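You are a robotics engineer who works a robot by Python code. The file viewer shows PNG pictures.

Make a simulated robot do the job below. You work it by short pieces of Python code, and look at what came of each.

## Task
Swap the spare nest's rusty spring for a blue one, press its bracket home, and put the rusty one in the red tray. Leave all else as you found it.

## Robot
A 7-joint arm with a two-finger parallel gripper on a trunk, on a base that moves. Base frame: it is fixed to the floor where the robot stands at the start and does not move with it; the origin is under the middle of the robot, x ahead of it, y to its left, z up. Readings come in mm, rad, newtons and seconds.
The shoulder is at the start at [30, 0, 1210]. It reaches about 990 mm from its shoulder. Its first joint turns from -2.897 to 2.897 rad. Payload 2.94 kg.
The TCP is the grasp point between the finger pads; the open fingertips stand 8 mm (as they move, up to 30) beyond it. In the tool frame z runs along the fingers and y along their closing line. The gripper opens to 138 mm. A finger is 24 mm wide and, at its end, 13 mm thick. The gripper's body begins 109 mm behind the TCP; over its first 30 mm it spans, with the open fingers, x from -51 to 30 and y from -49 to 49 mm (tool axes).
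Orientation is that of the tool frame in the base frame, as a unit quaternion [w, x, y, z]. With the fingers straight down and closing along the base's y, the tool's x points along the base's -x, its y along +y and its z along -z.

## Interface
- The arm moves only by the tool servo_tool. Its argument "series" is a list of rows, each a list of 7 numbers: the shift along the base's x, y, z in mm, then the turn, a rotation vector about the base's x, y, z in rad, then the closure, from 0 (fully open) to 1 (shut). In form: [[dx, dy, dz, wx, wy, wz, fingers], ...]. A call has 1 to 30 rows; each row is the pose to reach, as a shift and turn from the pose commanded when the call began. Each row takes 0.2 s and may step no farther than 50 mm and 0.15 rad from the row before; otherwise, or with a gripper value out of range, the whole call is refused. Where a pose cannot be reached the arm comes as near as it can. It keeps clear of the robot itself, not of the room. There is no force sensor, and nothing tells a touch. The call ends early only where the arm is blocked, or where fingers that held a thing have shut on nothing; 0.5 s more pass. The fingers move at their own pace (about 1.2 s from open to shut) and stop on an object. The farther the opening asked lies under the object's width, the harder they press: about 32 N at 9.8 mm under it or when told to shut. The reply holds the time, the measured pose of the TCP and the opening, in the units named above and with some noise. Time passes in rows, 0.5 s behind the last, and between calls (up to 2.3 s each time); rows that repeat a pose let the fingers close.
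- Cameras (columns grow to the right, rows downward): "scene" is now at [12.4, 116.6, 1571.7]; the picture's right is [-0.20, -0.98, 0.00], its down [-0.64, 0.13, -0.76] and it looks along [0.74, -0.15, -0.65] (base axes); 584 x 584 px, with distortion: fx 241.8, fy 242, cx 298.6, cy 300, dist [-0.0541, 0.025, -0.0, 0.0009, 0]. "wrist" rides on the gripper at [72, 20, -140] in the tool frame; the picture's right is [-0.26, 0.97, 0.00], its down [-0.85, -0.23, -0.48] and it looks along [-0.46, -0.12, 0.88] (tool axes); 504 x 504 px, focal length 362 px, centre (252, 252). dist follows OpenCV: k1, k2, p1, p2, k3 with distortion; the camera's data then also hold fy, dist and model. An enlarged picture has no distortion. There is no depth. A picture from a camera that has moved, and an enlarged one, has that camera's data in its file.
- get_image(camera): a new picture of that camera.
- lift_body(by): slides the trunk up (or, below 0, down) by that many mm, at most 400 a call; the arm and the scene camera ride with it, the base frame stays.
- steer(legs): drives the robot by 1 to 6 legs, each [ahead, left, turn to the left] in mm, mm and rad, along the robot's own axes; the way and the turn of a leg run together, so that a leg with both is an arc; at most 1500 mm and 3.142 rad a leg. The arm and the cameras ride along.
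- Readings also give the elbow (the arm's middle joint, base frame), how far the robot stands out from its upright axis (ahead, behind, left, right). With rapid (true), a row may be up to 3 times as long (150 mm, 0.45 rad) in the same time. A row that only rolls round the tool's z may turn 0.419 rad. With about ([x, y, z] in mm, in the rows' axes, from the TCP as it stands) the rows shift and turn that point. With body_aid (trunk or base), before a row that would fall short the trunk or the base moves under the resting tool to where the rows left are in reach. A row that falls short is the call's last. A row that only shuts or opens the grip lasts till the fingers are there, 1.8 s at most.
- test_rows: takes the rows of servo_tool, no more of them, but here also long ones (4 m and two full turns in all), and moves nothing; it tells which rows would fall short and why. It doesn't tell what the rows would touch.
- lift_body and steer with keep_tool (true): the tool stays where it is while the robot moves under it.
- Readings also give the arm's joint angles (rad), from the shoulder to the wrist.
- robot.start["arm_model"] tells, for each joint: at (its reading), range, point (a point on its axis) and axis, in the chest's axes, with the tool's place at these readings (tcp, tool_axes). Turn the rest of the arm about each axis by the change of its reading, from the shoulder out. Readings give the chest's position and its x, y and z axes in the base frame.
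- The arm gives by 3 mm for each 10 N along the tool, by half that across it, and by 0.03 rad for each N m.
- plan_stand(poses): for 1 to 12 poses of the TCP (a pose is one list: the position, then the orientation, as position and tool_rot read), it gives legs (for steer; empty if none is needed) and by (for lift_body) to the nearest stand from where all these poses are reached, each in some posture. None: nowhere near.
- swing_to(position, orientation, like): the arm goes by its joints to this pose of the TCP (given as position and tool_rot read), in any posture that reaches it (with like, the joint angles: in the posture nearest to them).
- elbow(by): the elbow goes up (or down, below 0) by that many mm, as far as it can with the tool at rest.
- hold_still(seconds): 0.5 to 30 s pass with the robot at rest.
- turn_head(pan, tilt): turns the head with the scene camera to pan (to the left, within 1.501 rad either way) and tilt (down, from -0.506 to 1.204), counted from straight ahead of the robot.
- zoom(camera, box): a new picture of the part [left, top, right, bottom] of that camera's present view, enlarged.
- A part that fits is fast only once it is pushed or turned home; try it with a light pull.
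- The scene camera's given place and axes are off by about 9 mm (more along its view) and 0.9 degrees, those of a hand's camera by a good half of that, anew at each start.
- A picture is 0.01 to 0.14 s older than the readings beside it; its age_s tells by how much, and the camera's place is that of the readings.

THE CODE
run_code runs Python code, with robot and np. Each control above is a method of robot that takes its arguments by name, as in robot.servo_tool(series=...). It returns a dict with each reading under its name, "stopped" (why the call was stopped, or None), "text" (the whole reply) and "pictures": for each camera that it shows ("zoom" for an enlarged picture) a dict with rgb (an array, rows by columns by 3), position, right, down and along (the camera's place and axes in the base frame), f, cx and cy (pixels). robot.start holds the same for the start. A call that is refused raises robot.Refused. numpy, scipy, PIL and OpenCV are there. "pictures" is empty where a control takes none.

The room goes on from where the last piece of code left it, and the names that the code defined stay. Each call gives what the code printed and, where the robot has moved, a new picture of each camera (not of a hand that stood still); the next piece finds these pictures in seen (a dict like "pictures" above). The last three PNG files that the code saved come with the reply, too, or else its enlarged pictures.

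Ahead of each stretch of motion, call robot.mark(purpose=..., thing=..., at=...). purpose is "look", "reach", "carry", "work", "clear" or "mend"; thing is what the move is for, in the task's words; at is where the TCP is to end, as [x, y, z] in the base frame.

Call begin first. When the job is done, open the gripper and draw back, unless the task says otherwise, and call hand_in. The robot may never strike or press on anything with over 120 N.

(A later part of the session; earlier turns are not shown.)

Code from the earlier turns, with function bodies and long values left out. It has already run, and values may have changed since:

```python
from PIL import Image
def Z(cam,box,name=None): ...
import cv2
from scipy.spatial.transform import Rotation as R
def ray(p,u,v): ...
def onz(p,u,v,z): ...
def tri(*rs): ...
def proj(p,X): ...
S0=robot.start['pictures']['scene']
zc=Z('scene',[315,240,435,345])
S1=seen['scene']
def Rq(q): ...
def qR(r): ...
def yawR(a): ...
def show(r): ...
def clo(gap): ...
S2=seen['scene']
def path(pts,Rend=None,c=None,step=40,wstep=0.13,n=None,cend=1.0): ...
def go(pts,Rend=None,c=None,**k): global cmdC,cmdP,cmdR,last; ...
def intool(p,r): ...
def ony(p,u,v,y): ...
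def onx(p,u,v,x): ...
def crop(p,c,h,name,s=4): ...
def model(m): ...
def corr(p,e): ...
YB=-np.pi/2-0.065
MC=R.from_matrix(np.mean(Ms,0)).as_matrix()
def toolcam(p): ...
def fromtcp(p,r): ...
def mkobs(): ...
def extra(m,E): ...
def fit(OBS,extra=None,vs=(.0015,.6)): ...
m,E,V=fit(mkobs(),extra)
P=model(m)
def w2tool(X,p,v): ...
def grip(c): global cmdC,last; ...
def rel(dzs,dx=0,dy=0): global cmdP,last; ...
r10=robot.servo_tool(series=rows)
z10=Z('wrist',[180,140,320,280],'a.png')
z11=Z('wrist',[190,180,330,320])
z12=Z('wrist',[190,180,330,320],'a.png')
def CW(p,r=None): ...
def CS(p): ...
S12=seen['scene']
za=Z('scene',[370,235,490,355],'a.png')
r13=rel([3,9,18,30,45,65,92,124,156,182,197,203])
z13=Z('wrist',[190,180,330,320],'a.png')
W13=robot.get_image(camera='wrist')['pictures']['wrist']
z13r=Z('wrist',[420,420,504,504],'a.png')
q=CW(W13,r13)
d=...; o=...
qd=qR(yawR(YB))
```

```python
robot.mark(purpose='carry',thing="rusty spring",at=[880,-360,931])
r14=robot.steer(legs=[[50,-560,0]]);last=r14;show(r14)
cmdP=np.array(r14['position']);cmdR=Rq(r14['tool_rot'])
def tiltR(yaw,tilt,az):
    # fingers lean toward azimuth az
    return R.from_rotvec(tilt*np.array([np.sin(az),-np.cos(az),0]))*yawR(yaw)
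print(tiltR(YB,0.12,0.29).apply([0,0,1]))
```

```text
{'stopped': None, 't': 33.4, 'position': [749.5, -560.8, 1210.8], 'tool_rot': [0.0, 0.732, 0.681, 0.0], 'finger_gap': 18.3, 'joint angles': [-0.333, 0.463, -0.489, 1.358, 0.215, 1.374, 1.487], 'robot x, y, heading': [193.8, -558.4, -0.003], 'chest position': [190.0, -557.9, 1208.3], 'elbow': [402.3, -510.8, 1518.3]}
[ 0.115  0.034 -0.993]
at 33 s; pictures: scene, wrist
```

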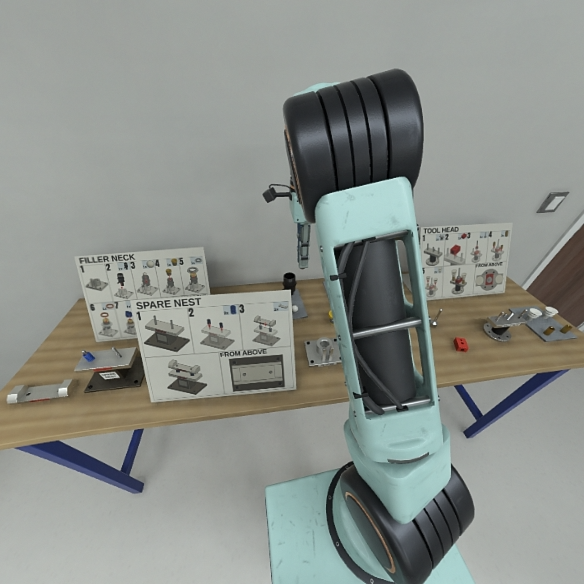

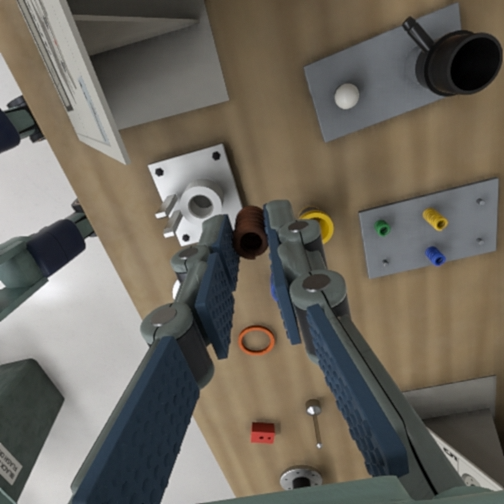

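```python
W14=seen['wrist'];S14=seen['scene']
z14=Z('wrist',[395,200,479,284],'a.png')
print('card TR',tri(ray(CW(W14,r14),126,164),ray(CS(S14),290.5,290),ray(CS(za),423,121)))
print('card TL',tri(ray(CS(S14),130,296),ray(CS(zc),27,112)))
print('filler TR',tri(ray(CS(S14),204,246),ray(CS(S2),353,226)))
print('pipe top',tri(ray(CS(S14),289,276),ray(CW(W14,r14),476,63),ray(CS(za),198,104)))
print('blue',tri(ray(CW(z13r,r13),433,377),ray(CW(W14,r14),439.5,260.5)))
print('yellow',tri(ray(CW(z13r,r13),456,302),ray(CW(W14,r14),441.5,225)))
RT=tiltR(YB,0.12,0.29)
rows,_,_,_=path([[820,-480,1195],[868,-385,1110],[872,-362,1010]],RT,step=35)
print(len(rows),robot.test_rows(series=rows)['text'])
print(np.array(rows)[:,:3]+cmdP)
```

```text
card TR (array([ 691.699, -514.21 , 1149.001]), [1.7628386524847701, 0.33675665986833825, 2.0281127480629353])
card TL (array([ 739.631,  -97.921, 1150.702]), [5.907996341265244, 5.907996341265031])
filler TR (array([ 984.466, -264.278, 1146.757]), [0.44500886791308075, 0.4450088679130625])
pipe top (array([ 955.537, -554.989,  997.266]), [1.3006504429145296, 1.7110041037519503, 0.4595345177877701])
blue (array([ 934.817, -803.722,  918.627]), [0.6773288654331583, 0.6773288654332725])
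yellow (array([ 939.148, -745.097,  927.533]), [0.5530807209340042, 0.5530807209338379])
13 every row is in reach
[[ 762.821 -547.569 1210.255]
 [ 778.911 -530.913 1208.166]
 [ 796.218 -511.598 1204.134]
 [ 812.923 -490.393 1198.248]
 [ 827.785 -467.426 1189.912]
 [ 842.65  -441.28  1174.004]
 [ 855.779 -415.593 1152.068]
 [ 864.909 -394.792 1127.408]
 [ 868.57  -382.155 1103.179]
 [ 870.232 -373.218 1077.908]
 [ 871.317 -366.769 1052.475]
 [ 871.861 -363.184 1029.17 ]
 [ 872.    -362.    1010.   ]]
at 33 s; pictures: scene, wrist, a.png
```

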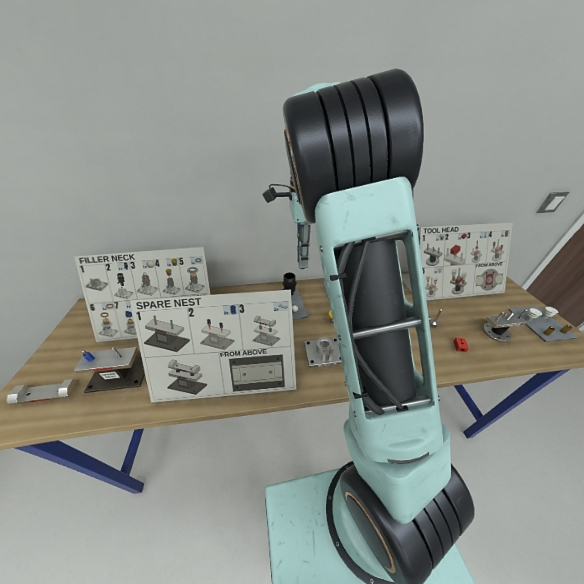

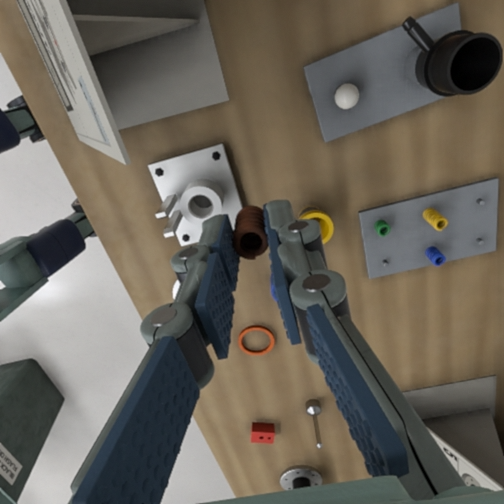

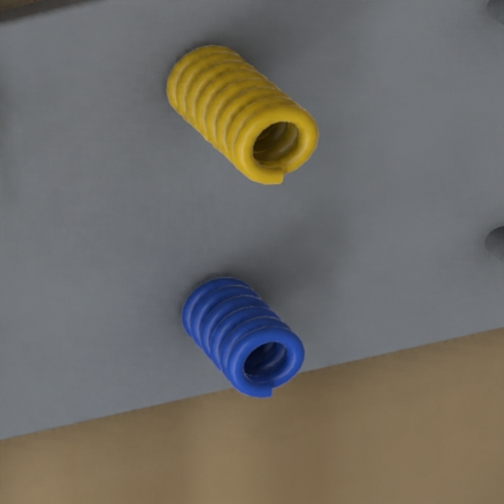

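```python
RT=tiltR(YB+0.4,0.12,0.29)
robot.mark(purpose='carry',thing="rusty spring",at=[882,-362,930])
r15=go([[820,-480,1195],[870,-388,1110],[878,-363,995]],RT,step=35)
z15=Z('scene',[150,150,400,400],'a.png')
```

```text
{'stopped': None, 't': 37.0, 'position': [878.4, -361.9, 996.2], 'tool_rot': [0.035, 0.578, 0.814, 0.047], 'finger_gap': 18.3, 'joint angles': [-0.426, 1.014, -0.288, 0.99, 0.288, 1.054, 1.388], 'robot x, y, heading': [193.8, -558.5, -0.003], 'chest position': [190.0, -558.2, 1208.3], 'elbow': [515.8, -435.5, 1370.8]}
at 37 s; pictures: scene, wrist, a.png
```

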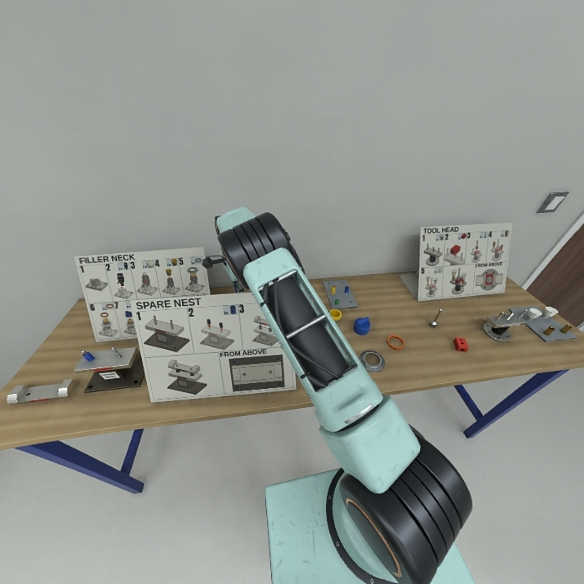

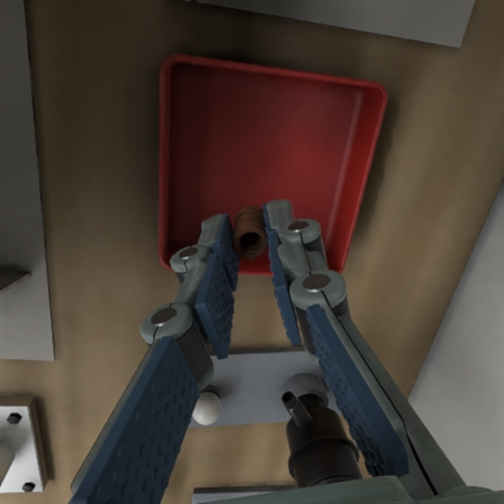

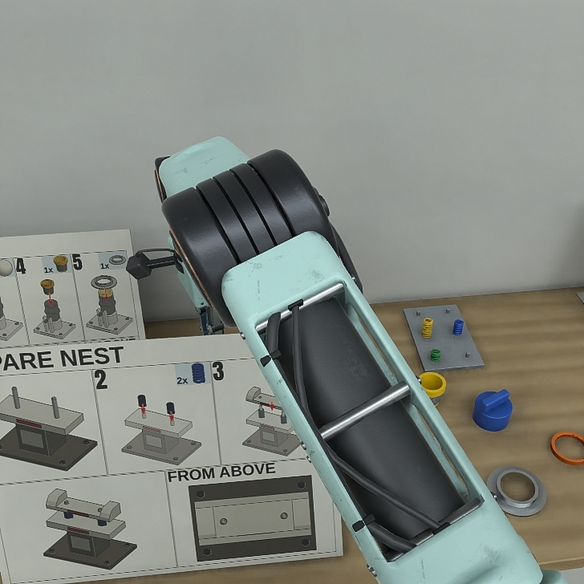

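```python
W15=seen['wrist'];S15=seen['scene'];q=CW(W15,r15)
for uv in [(166,57),(386,88),(342,272),(160,268)]: print(onz(q,*uv,921))
z15s=Z('scene',[318,272,364,318],'b.png')
r16=go([[882,-360,928.5]],n=5)
robot.mark(purpose='clear',thing="rusty spring",at=[876,-365,1000])
r17=grip(clo(34))
z17=Z('wrist',[130,100,400,370],'a.png')
```

```text
[ 836.963 -285.967  921.   ]
[ 959.657 -292.55   921.   ]
[ 955.699 -412.817  921.   ]
[ 828.906 -410.83   921.   ]
{'stopped': None, 't': 38.4, 'position': [882.6, -360.2, 928.5], 'tool_rot': [0.037, 0.577, 0.814, 0.048], 'finger_gap': 18.3, 'joint angles': [-0.421, 1.121, -0.274, 0.977, 0.3, 0.953, 1.384], 'robot x, y, heading': [193.8, -558.5, -0.003], 'chest position': [190.0, -558.2, 1208.3], 'elbow': [533.2, -430.2, 1333.1]}
{'stopped': None, 't': 39.2, 'position': [882.5, -360.1, 928.9], 'tool_rot': [0.038, 0.577, 0.814, 0.048], 'finger_gap': 34.1, 'joint angles': [-0.421, 1.121, -0.274, 0.979, 0.3, 0.951, 1.384], 'robot x, y, heading': [193.8, -558.5, -0.003], 'chest position': [190.0, -558.2, 1208.3], 'elbow': [533.7, -433.2, 1339.3]}
at 39 s; pictures: scene, wrist, b.png, a.png
```

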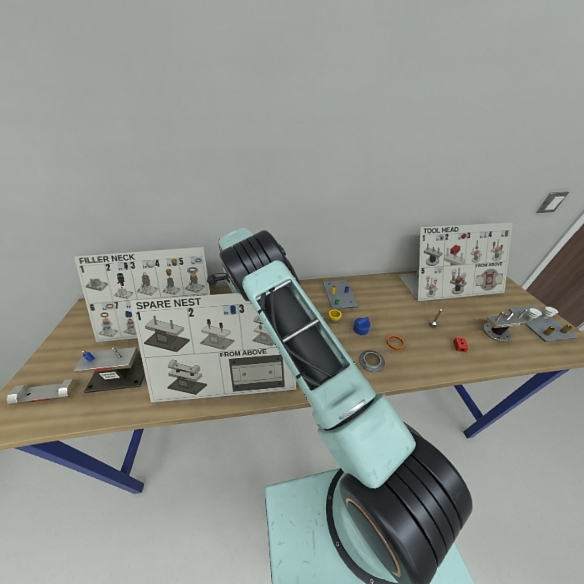

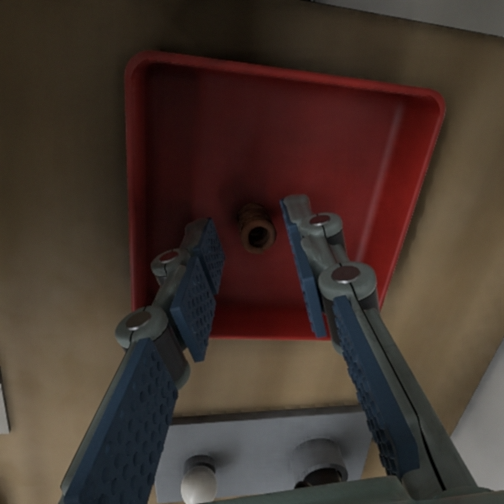

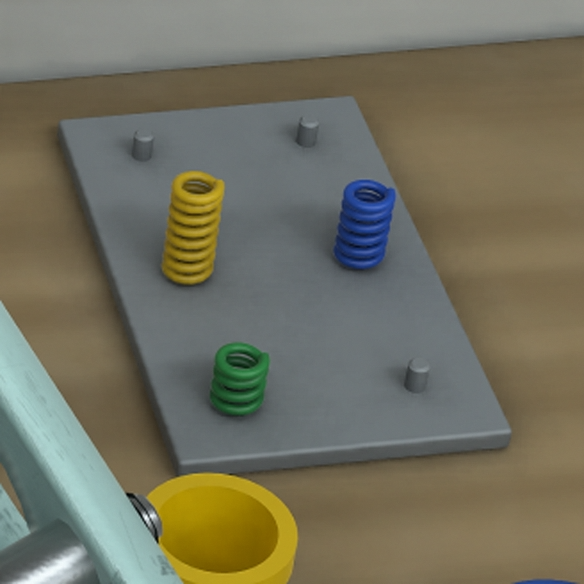

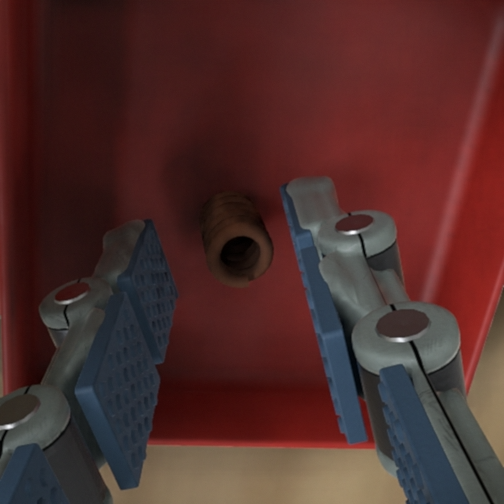

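```python
print('blue',tri(ray(CW(z13r,r13),433,377),ray(CW(z14,r14),267,361),ray(CS(z15s),368,193)))
AZ=-0.33;TL=0.35
RG=tiltR(AZ,TL,AZ);dG=RG.apply([0,0,1])
G=np.array([935,-804,912])-15*dG;print(G)
robot.mark(purpose='reach',thing="blue spring",at=[float(x) for x in G])
pts=[[876,-366,1010],[880,-470,1075],[905,-680,1060],G+[0,0,55]]
rows,_,_,_=path(pts,RG,step=36)
t=robot.test_rows(series=rows)['text'];print(len(rows),t)
if 'every row' in t:
    r18=go(pts,RG,step=36)
    z18=Z('wrist',[180,110,320,250],'a.png')
```

```text
blue (array([ 933.586, -799.29 ,  920.842]), [0.8379383136878357, 1.8942949112425531, 1.857758921690043])
[ 930.134 -802.333  926.091]
20 every row is in reach
{'stopped': None, 't': 43.7, 'position': [931.7, -803.1, 981.4], 'tool_rot': [0.172, 0.161, 0.971, -0.028], 'finger_gap': 34.1, 'joint angles': [0.283, 1.049, -0.094, 0.977, 0.108, 0.768, -0.054], 'robot x, y, heading': [193.8, -558.5, -0.003], 'chest position': [189.8, -558.2, 1208.3], 'elbow': [536.3, -653.8, 1359.0]}
at 44 s; pictures: scene, wrist, a.png
```

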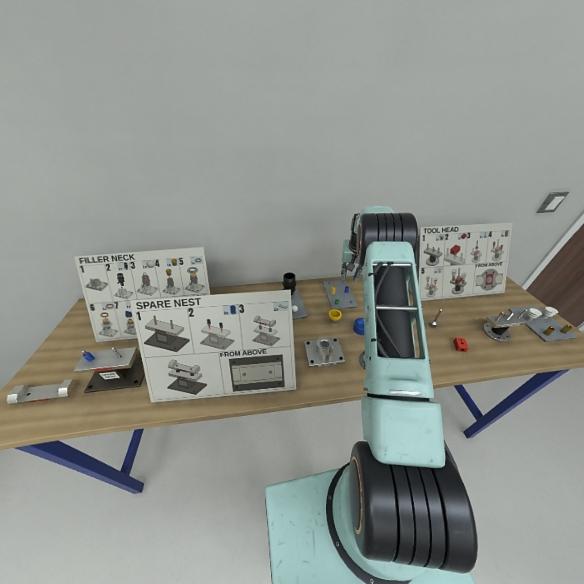

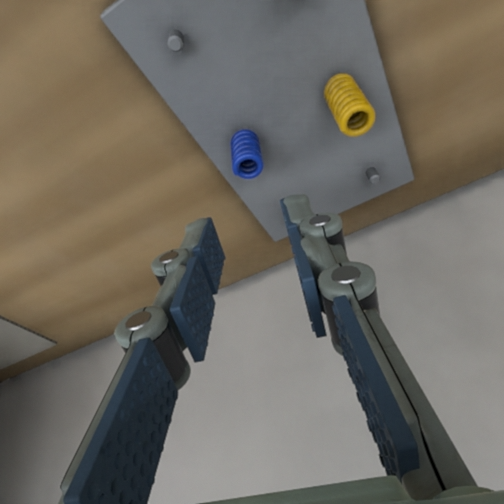

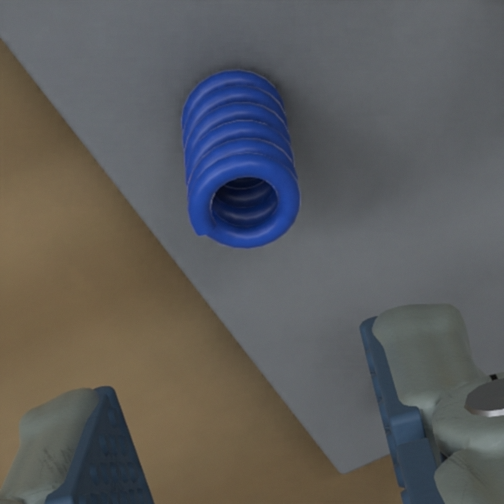

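```python
a=ray(CW(z18,r18),244,201);b=ray(CW(z14,r14),267,361);c=ray(CS(z15s),368,193);d=ray(CW(z13r,r13),433,377)
print(tri(a,b));print(tri(a,b,c));print(tri(a,b,c,d))
q=CW(z18,r18);print(a[0]+a[1]*193/(a[1]@q['along']))
print(z18['along'],Rq(r18['tool_rot']).apply(MC[:,2]),RG.apply(MC[:,2]))
def ring(q,C,r,ax=(0,0,1),n=60):
    ax=np.array(ax,float);e1=np.cross(ax,[0.3,1,0]);e1/=np.linalg.norm(e1);e2=np.cross(ax,e1)
    t=np.linspace(0,2*np.pi,n);return proj(q,np.array(C)+r*(np.outer(np.cos(t),e1)+np.outer(np.sin(t),e2)))
def draw(p,curves,name,s=2):
    im=cv2.resize(p['rgb'],None,fx=s,fy=s,interpolation=cv2.INTER_CUBIC).copy()
    for c in curves: cv2.polylines(im,[np.round(np.array(c)*s*16).astype(np.int32)],False,(255,255,0),1,cv2.LINE_AA,4)
    Image.fromarray(im).save(name)
X=tri(a,b)[0]
draw(z18,[ring(q,X,6.5),ring(q,X,8.15),ring(q,X-[0,0,27.4],8.15)],'a.png')
q2=CW(z10,r10);X2=P['pinR']*[1,1,0]+[0,0,999.1]
draw(z10,[ring(q2,X2,6.5),ring(q2,X2,8.15),ring(q2,X2-[0,0,27.4],8.15)],'b.png')
```

```text
(array([ 931.324, -799.247,  921.934]), [1.7949076616726969, 1.794907661672625])
(array([ 931.242, -798.315,  922.009]), [1.5892153142880132, 2.2789203175853774, 1.5667079875643757])
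(array([ 932.817, -799.091,  920.624]), [2.2197391359311176, 2.1019976464529995, 1.5609013671229701, 1.6164286260939233])
[ 927.557 -797.207  925.028]
[ 0.654 -0.356 -0.667] [ 0.654 -0.354 -0.669] [ 0.653 -0.356 -0.669]
at 44 s; pictures: a.png, b.png
```

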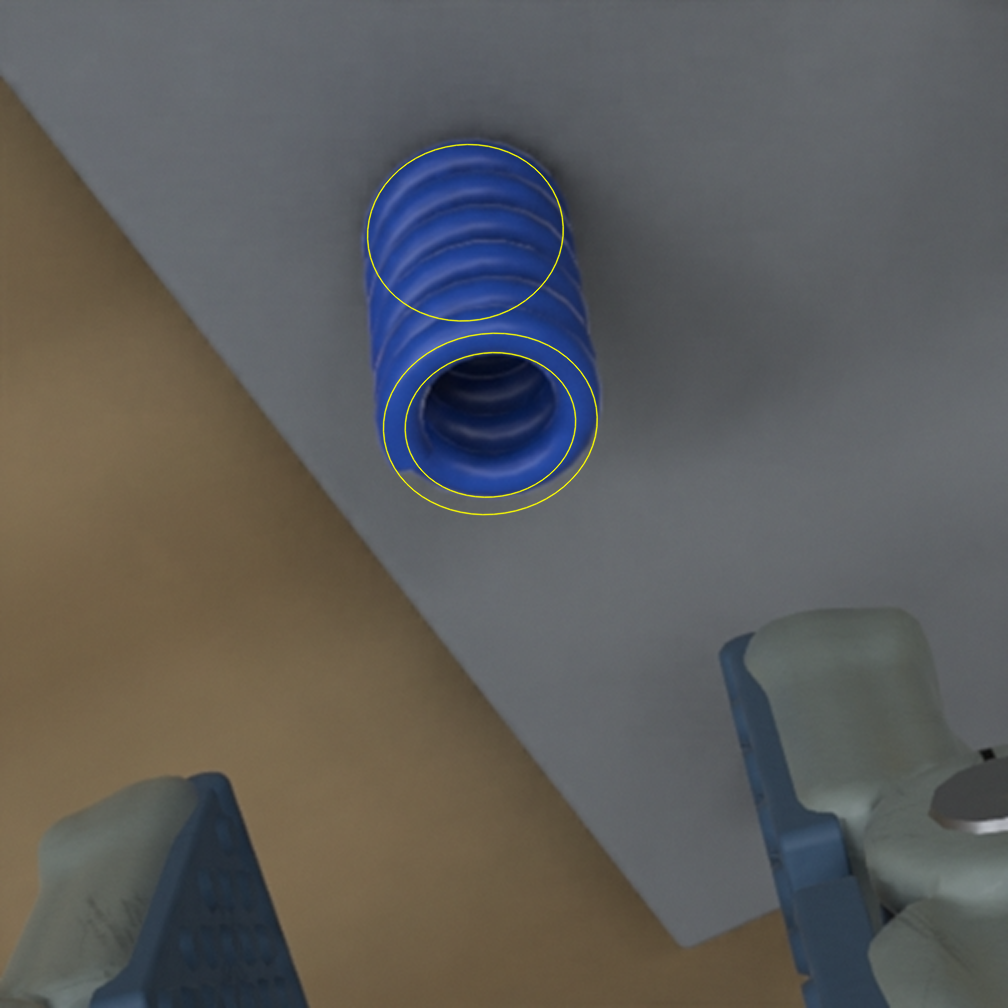

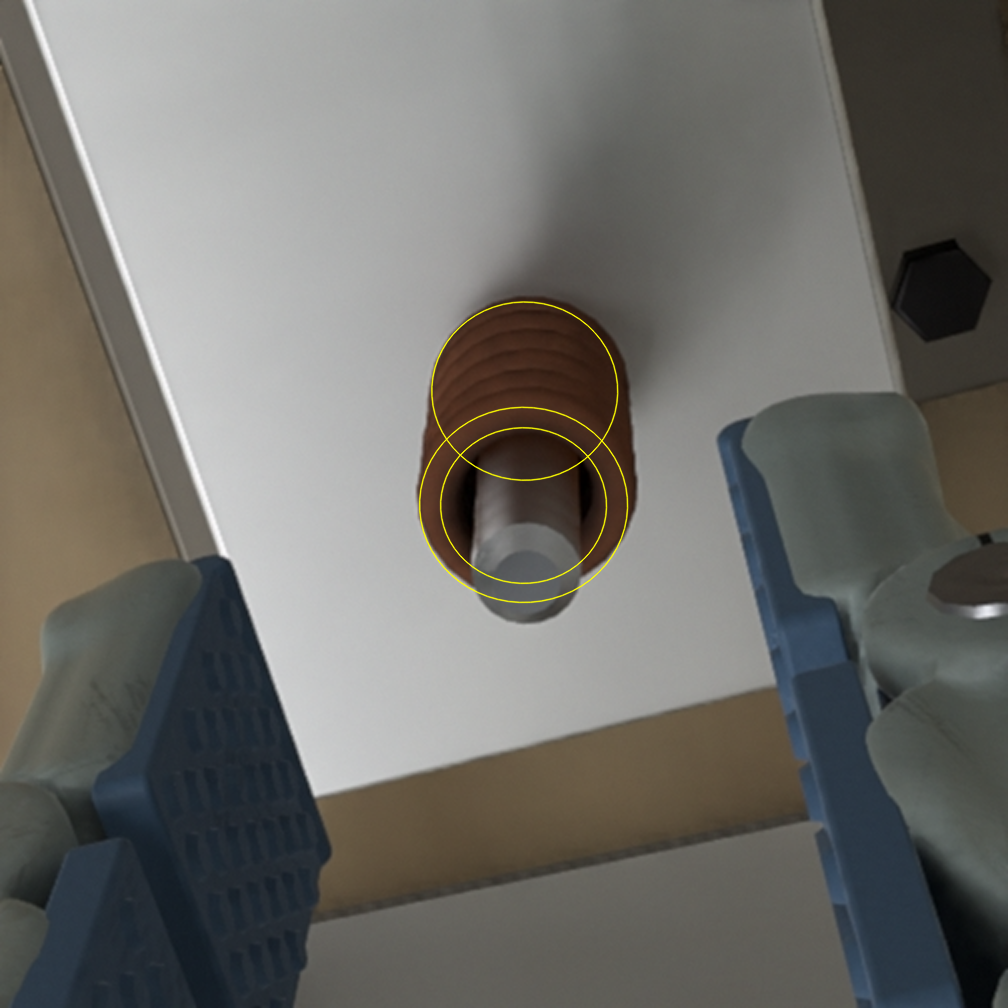

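```python
X=a[0]+a[1]*201/(a[1]@q['along']);print(X)
G=np.array([X[0]-0.5,X[1],912])-15*dG
robot.mark(purpose='reach',thing="blue spring",at=[float(x) for x in G])
r19=go([G],n=5)
z19=Z('wrist',[190,180,330,320],'a.png')
z19s=Z('scene',[318,272,364,318],'b.png')
print(proj(CW(z19,r19),X))
```

```text
[ 931.674 -799.341  918.236]
{'stopped': None, 't': 45.2, 'position': [927.3, -796.8, 925.5], 'tool_rot': [0.172, 0.161, 0.971, -0.029], 'finger_gap': 34.1, 'joint angles': [0.276, 1.112, -0.089, 1.023, 0.112, 0.658, -0.052], 'robot x, y, heading': [193.8, -558.5, -0.003], 'chest position': [189.9, -558.2, 1208.3], 'elbow': [544.3, -657.5, 1338.5]}
[218.728 246.959]
at 45 s; pictures: scene, wrist, a.png, b.png
```

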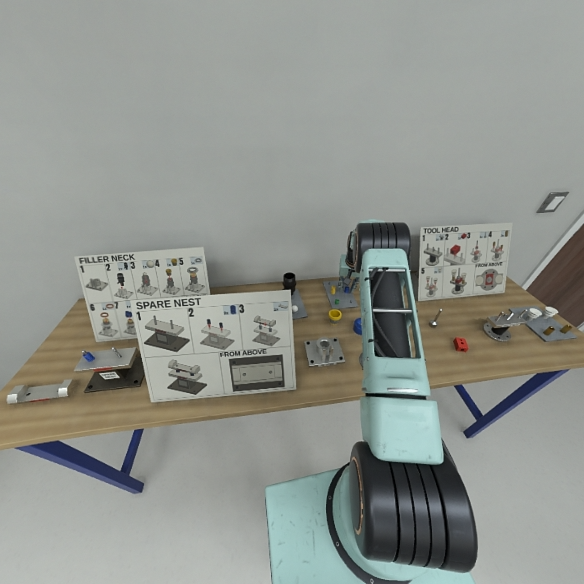

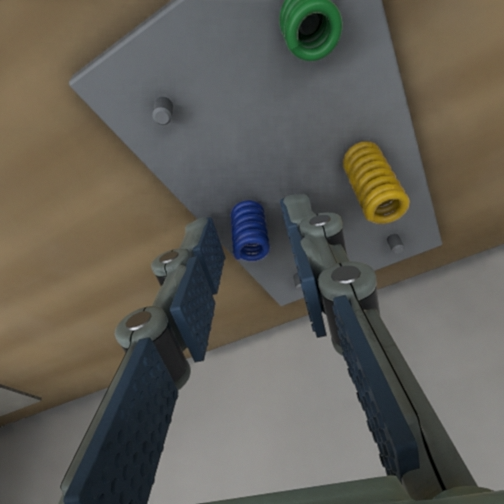

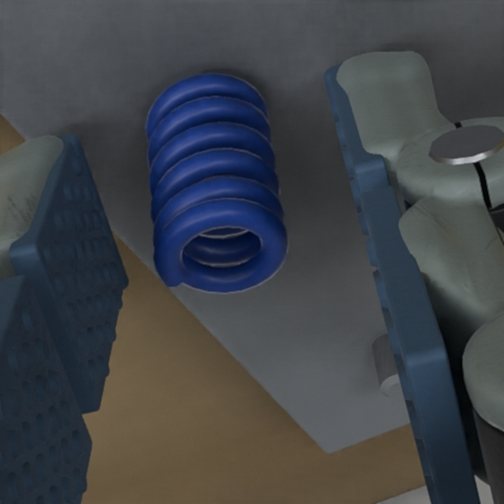

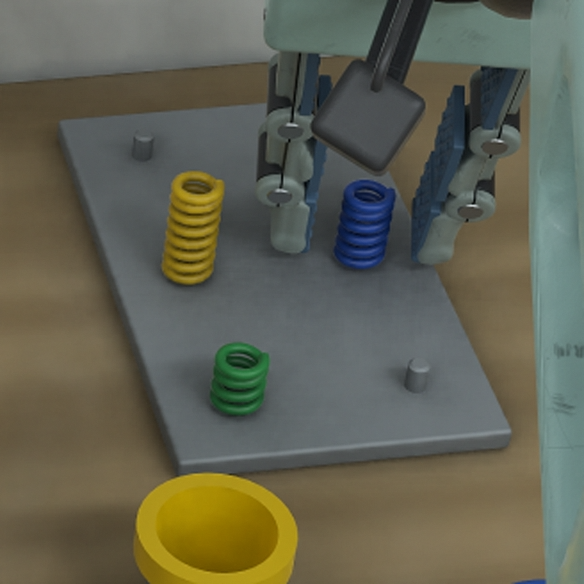

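```python
r20=grip(clo(7))
z20=Z('wrist',[190,180,330,320],'a.png')
robot.mark(purpose='carry',thing="blue spring",at=[700,6,1006])
r21=rel([3,9,18,32,50])
z21=Z('wrist',[190,180,330,320],'b.png')
z21s=Z('scene',[318,262,374,318],'c.png')
```

```text
{'stopped': None, 't': 45.9, 'position': [927.3, -796.7, 925.6], 'tool_rot': [0.172, 0.161, 0.971, -0.029], 'finger_gap': 17.4, 'joint angles': [0.276, 1.112, -0.089, 1.023, 0.112, 0.658, -0.052], 'robot x, y, heading': [193.8, -558.5, -0.003], 'chest position': [190.0, -558.2, 1208.3], 'elbow': [544.3, -657.5, 1338.5]}
{'stopped': None, 't': 47.4, 'position': [927.7, -797.1, 976.0], 'tool_rot': [0.171, 0.161, 0.971, -0.029], 'finger_gap': 17.4, 'joint angles': [0.276, 1.038, -0.094, 1.016, 0.106, 0.74, -0.049], 'robot x, y, heading': [193.8, -558.5, -0.003], 'chest position': [190.1, -558.3, 1208.3], 'elbow': [533.4, -653.8, 1362.9]}
at 47 s; pictures: scene, wrist, a.png, b.png, c.png
```

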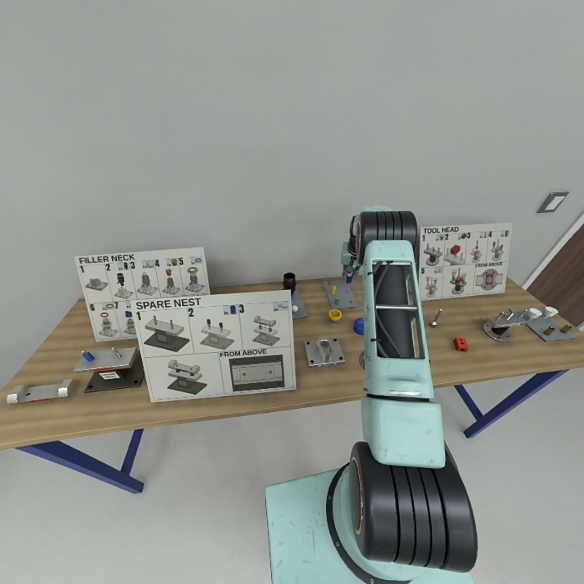

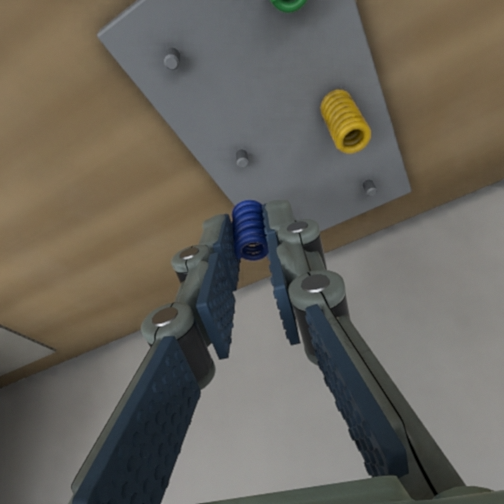

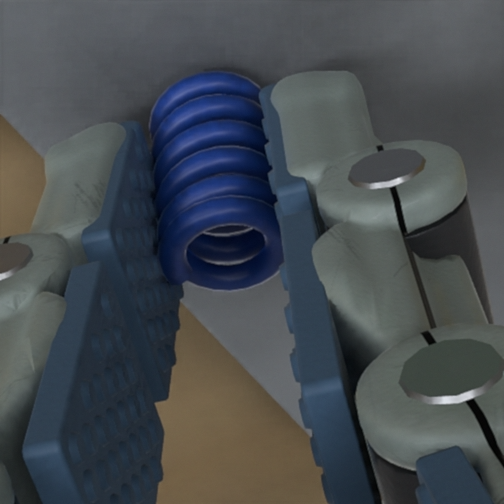

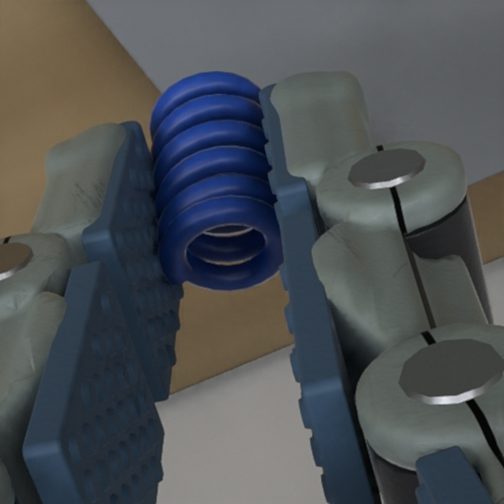

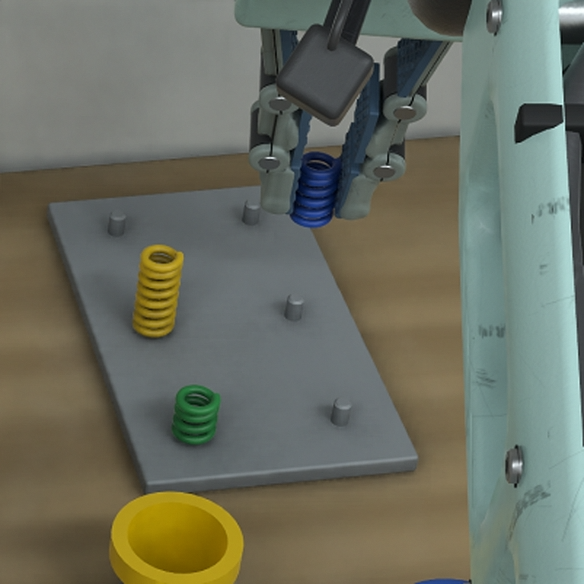

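```python
RN=tiltR(YB,TL,YB);dN=RN.apply([0,0,1])
pts=[[885,-755,1120],[805,-645,1225],[750,-554,1240]]
rows,_,_,_=path(pts,RN,step=38)
t=robot.test_rows(series=rows)['text'];print(len(rows),t)
if 'every row' in t:
    r22=go(pts,RN,step=38)
    if not r22['stopped']:
        r23=robot.steer(legs=[[-50,560,0]]);last=r23;show(r23)
        cmdP=np.array(r23['position']);cmdR=Rq(r23['tool_rot'])
        z23=Z('wrist',[190,180,330,320],'a.png')
        z23s=Z('scene',[260,290,325,355],'b.png')
```

```text
15 every row is in reach
{'stopped': None, 't': 50.8, 'position': [750.6, -554.4, 1240.9], 'tool_rot': [0.12, 0.717, 0.675, -0.127], 'finger_gap': 17.4, 'joint angles': [-0.581, 0.536, -0.634, 1.248, -0.044, 1.471, 1.646], 'robot x, y, heading': [193.8, -558.5, -0.003], 'chest position': [189.6, -559.8, 1210.0], 'elbow': [406.4, -462.6, 1504.8]}
{'stopped': None, 't': 56.3, 'position': [702.2, 8.5, 1240.5], 'tool_rot': [0.12, 0.718, 0.674, -0.127], 'finger_gap': 17.4, 'joint angles': [-0.579, 0.538, -0.634, 1.246, -0.042, 1.475, 1.651], 'robot x, y, heading': [142.7, 3.2, -0.001], 'chest position': [140.6, 0.9, 1209.3], 'elbow': [353.4, 98.7, 1504.5]}
at 56 s; pictures: scene, wrist, a.png, b.png
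```

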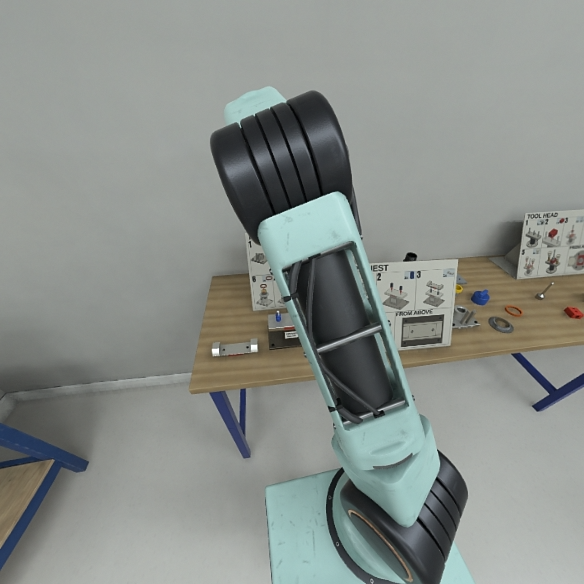

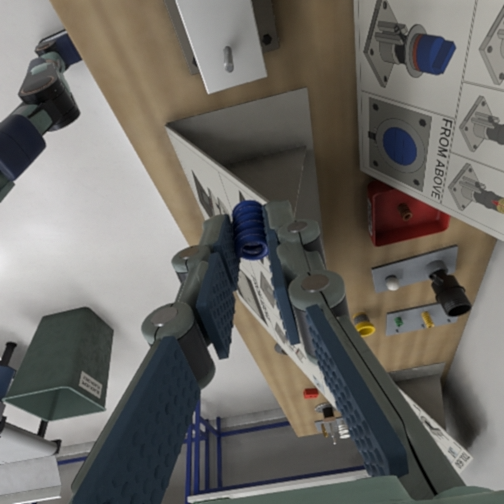

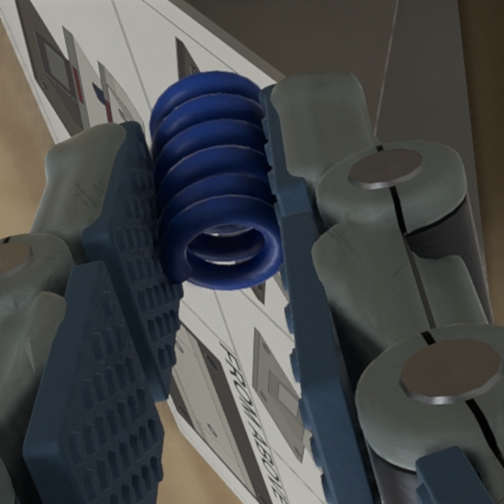

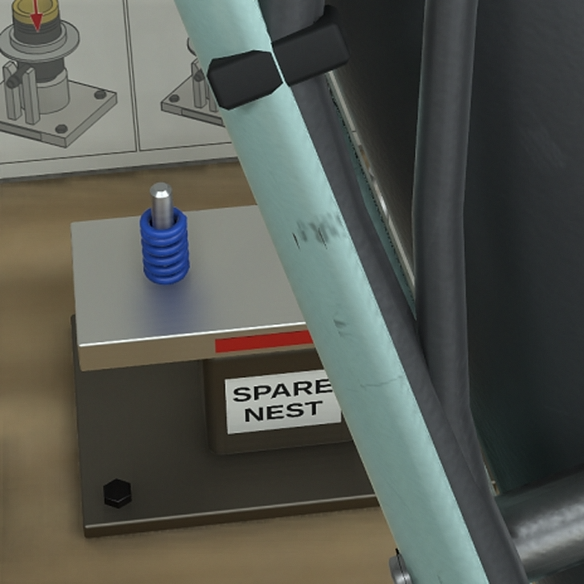

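```python
def CT(p): return corr(toolcam(p),E['w'])
def atdepth(q,uv,D):
    o,d=ray(q,*uv);return o+d*D/(d@q['along'])
print('rusty ring',[atdepth(CT(z13),(218,221),D) for D in (166,169,172)])
print('pin top in tool at grasp',onz(CT(z12),224,293,1006.6-1014.85))
print('blue ring',[atdepth(CT(z23),(224.5,242.5),D) for D in (163,166,169,172)])
print('from rack',Rq(r20['tool_rot']).inv().apply(X-np.array(r20['position'])))
print(tri(ray(CW(z18,r18),244,201),ray(CW(z19,r19),221,246)))
a1=np.hstack([z13['rgb'][60:310,130:310],z23['rgb'][60:310,130:310]]).astype(float)
Image.fromarray(cv2.resize((255*(a1/255)**0.6).astype(np.uint8),None,fx=4,fy=4,interpolation=cv2.INTER_CUBIC)).save('a.png')
a1=np.hstack([z11['rgb'][60:330,130:310],z19['rgb'][60:330,130:310]]).astype(float)
Image.fromarray(cv2.resize((255*(a1/255)**0.6).astype(np.uint8),None,fx=4,fy=4,interpolation=cv2.INTER_CUBIC)).save('b.png')
z23p=Z('wrist',[186,10,286,110],'c.png');print(proj(CW(z23p,r23),P['pinR']))
```

```text
rusty ring [array([1.734, 0.109, 8.142]), array([ 0.458, -0.268, 10.832]), array([-0.817, -0.644, 13.522])]
pin top in tool at grasp [ 0.289  0.602 -8.25 ]
blue ring [array([0.503, 0.654, 4.195]), array([-0.819,  0.28 ,  6.862]), array([-2.14 , -0.093,  9.529]), array([-3.462, -0.467, 12.196])]
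from rack [-2.157 -1.08   8.632]
(array([ 932.007, -799.352,  917.82 ]), [0.14351353586845514, 0.14351353586835772])
[222.752 302.216]
at 56 s; pictures: a.png, b.png, c.png
```

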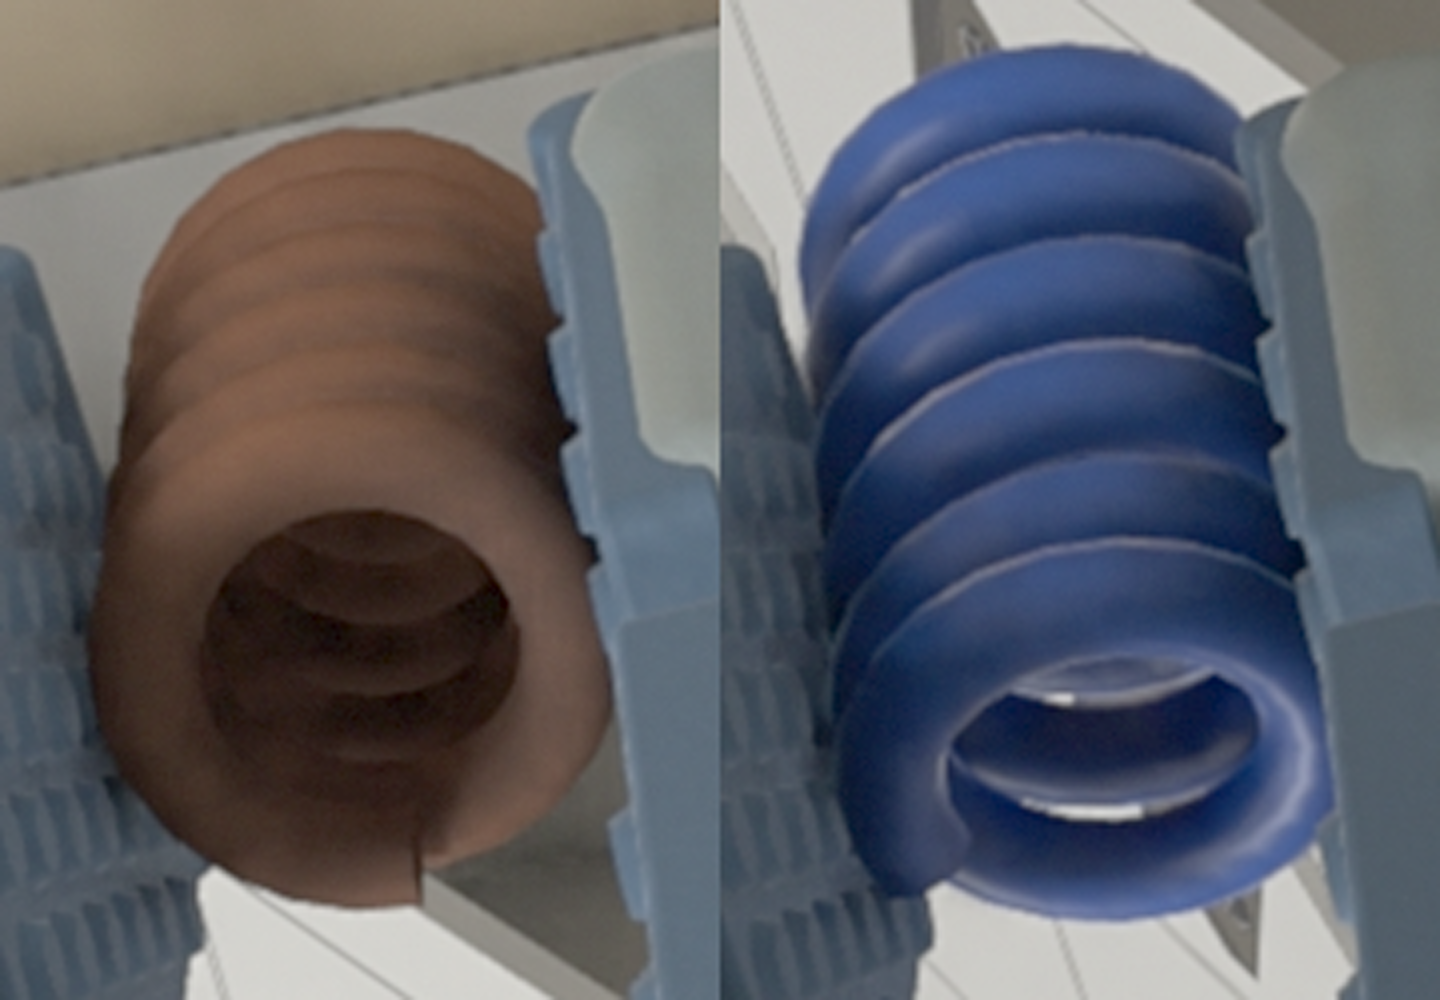

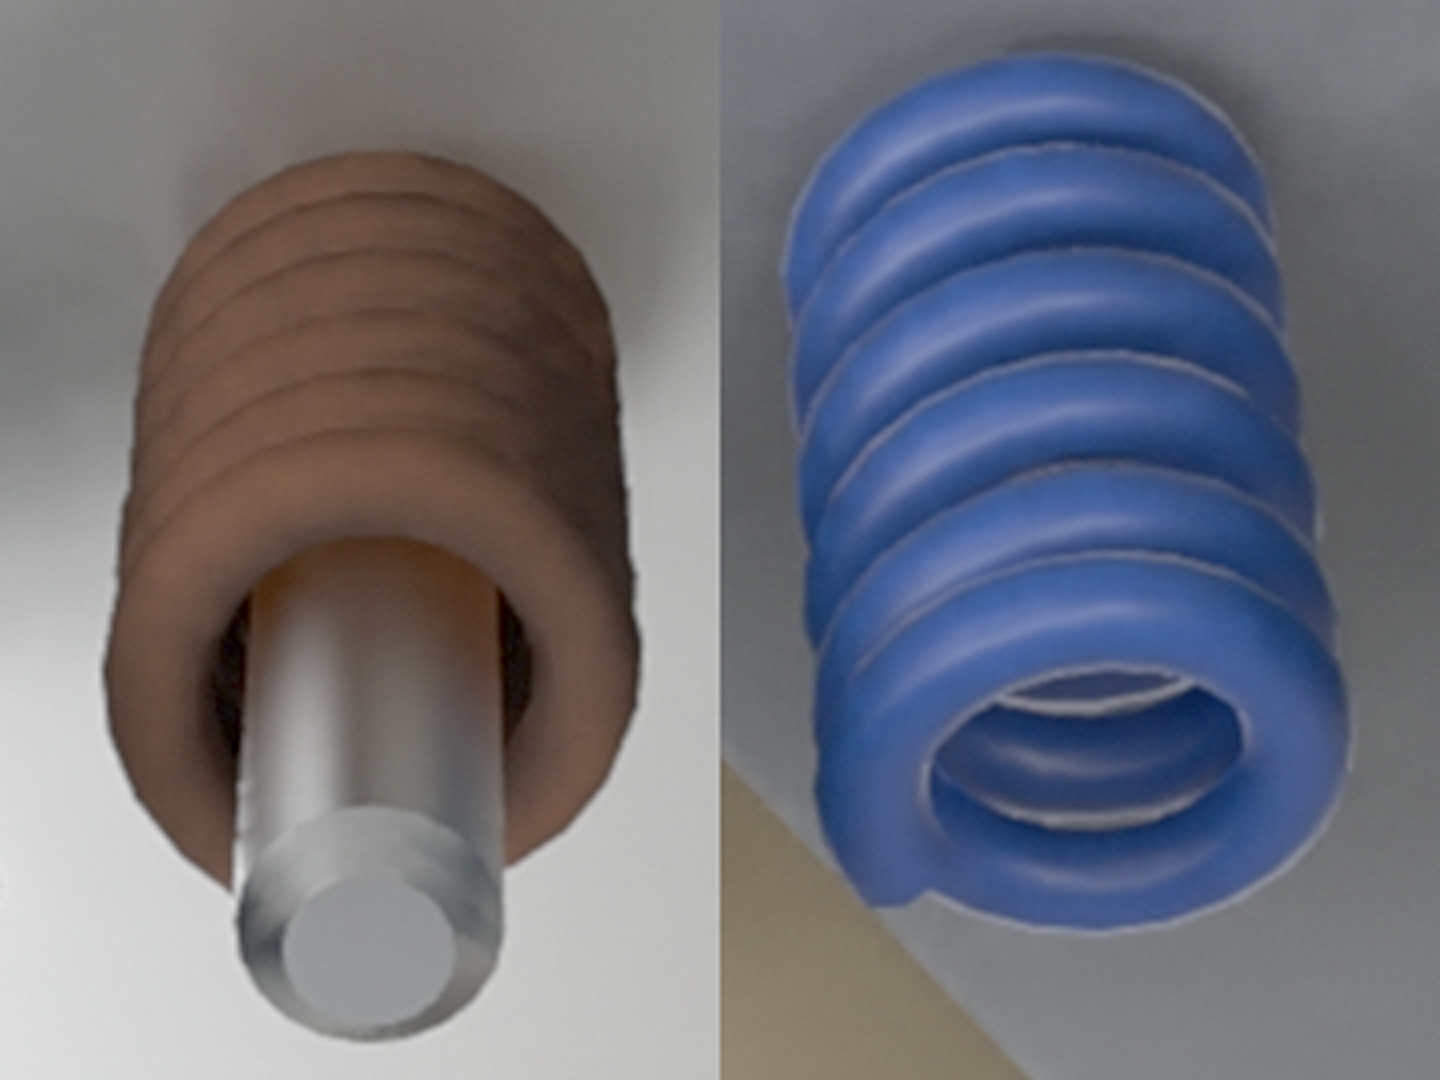

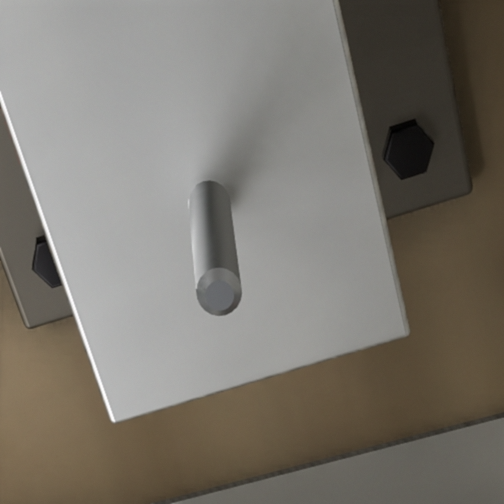

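```python
axT=Rq(r20['tool_rot']).inv().apply([0,0,-1]);ringT=np.array([-2.0,0.1,9.3]);botT=ringT+26.5*axT
H=P['pinR']+[0,0,14]-RN.apply(botT);print(H,axT)
robot.mark(purpose='carry',thing="blue spring",at=[float(H[0]),float(H[1]),float(H[2]-58)])
r24=go([H],RN,step=32)
z24=Z('wrist',[190,130,330,270],'a.png')
z24s=Z('scene',[260,280,325,345],'b.png')
print(proj(CW(z24,r24),P['pinR']),proj(CW(z24,r24),P['pinR']-[0,0,44.85]))
```

```text
[ 700.124    5.613 1063.404] [0.344 0.001 0.939]
{'stopped': None, 't': 58.1, 'position': [699.4, 6.7, 1064.0], 'tool_rot': [0.12, 0.718, 0.674, -0.127], 'finger_gap': 16.8, 'joint angles': [-0.579, 0.681, -0.585, 1.555, 0.009, 1.049, 1.724], 'robot x, y, heading': [142.7, 3.4, -0.001], 'chest position': [140.5, 1.2, 1209.3], 'elbow': [390.0, 120.8, 1472.4]}
[206.08  226.674] [186.106  65.722]
at 58 s; pictures: scene, wrist, a.png, b.png
```

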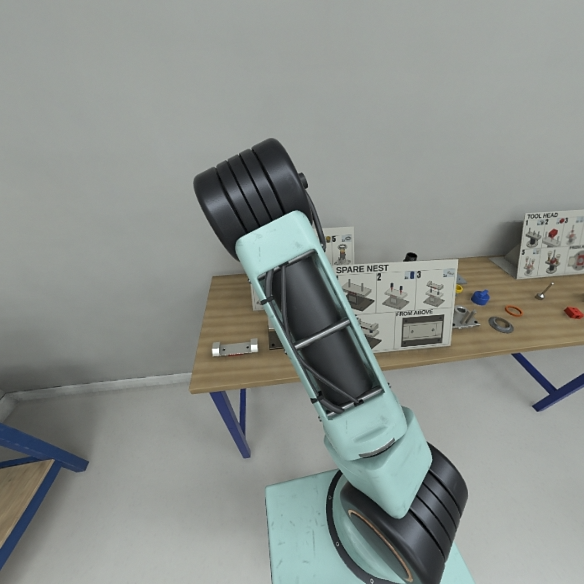

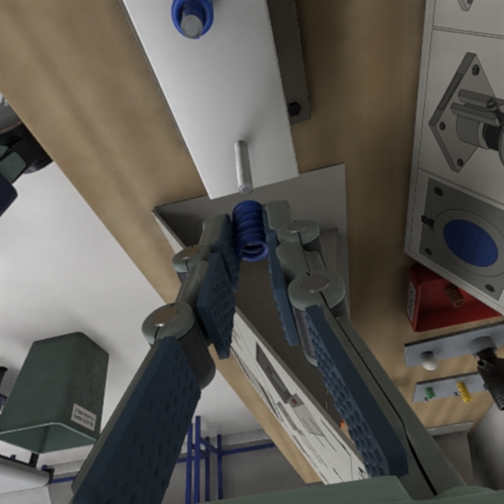

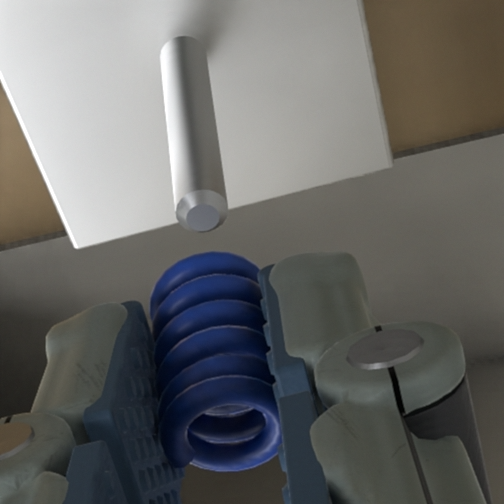

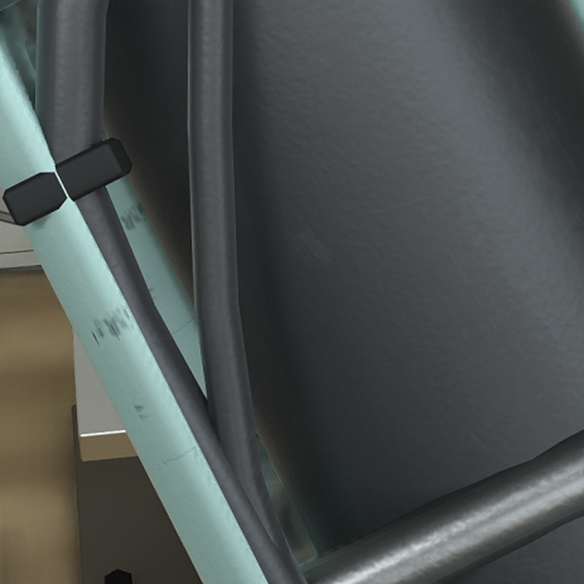

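```python
z24b=Z('wrist',[160,0,320,160],'c.png')
robot.mark(purpose='look',thing="blue spring",at=[float(x) for x in H])
robot.turn_head(pan=0.85,tilt=1.1)
S25=robot.get_image(camera='scene')['pictures']['scene']
u,v=proj(CS(S25),P['pinR']+[0,10,0]);print(u,v,S25['position'])
z25=Z('scene',[int(u-30),int(v-30),int(u+30),int(v+30)],'a.png')
```

```text
527.4758760788108 305.77664734599625 [ 106.8  188.3 1539. ]
at 60 s; pictures: scene, wrist, c.png, a.png
```

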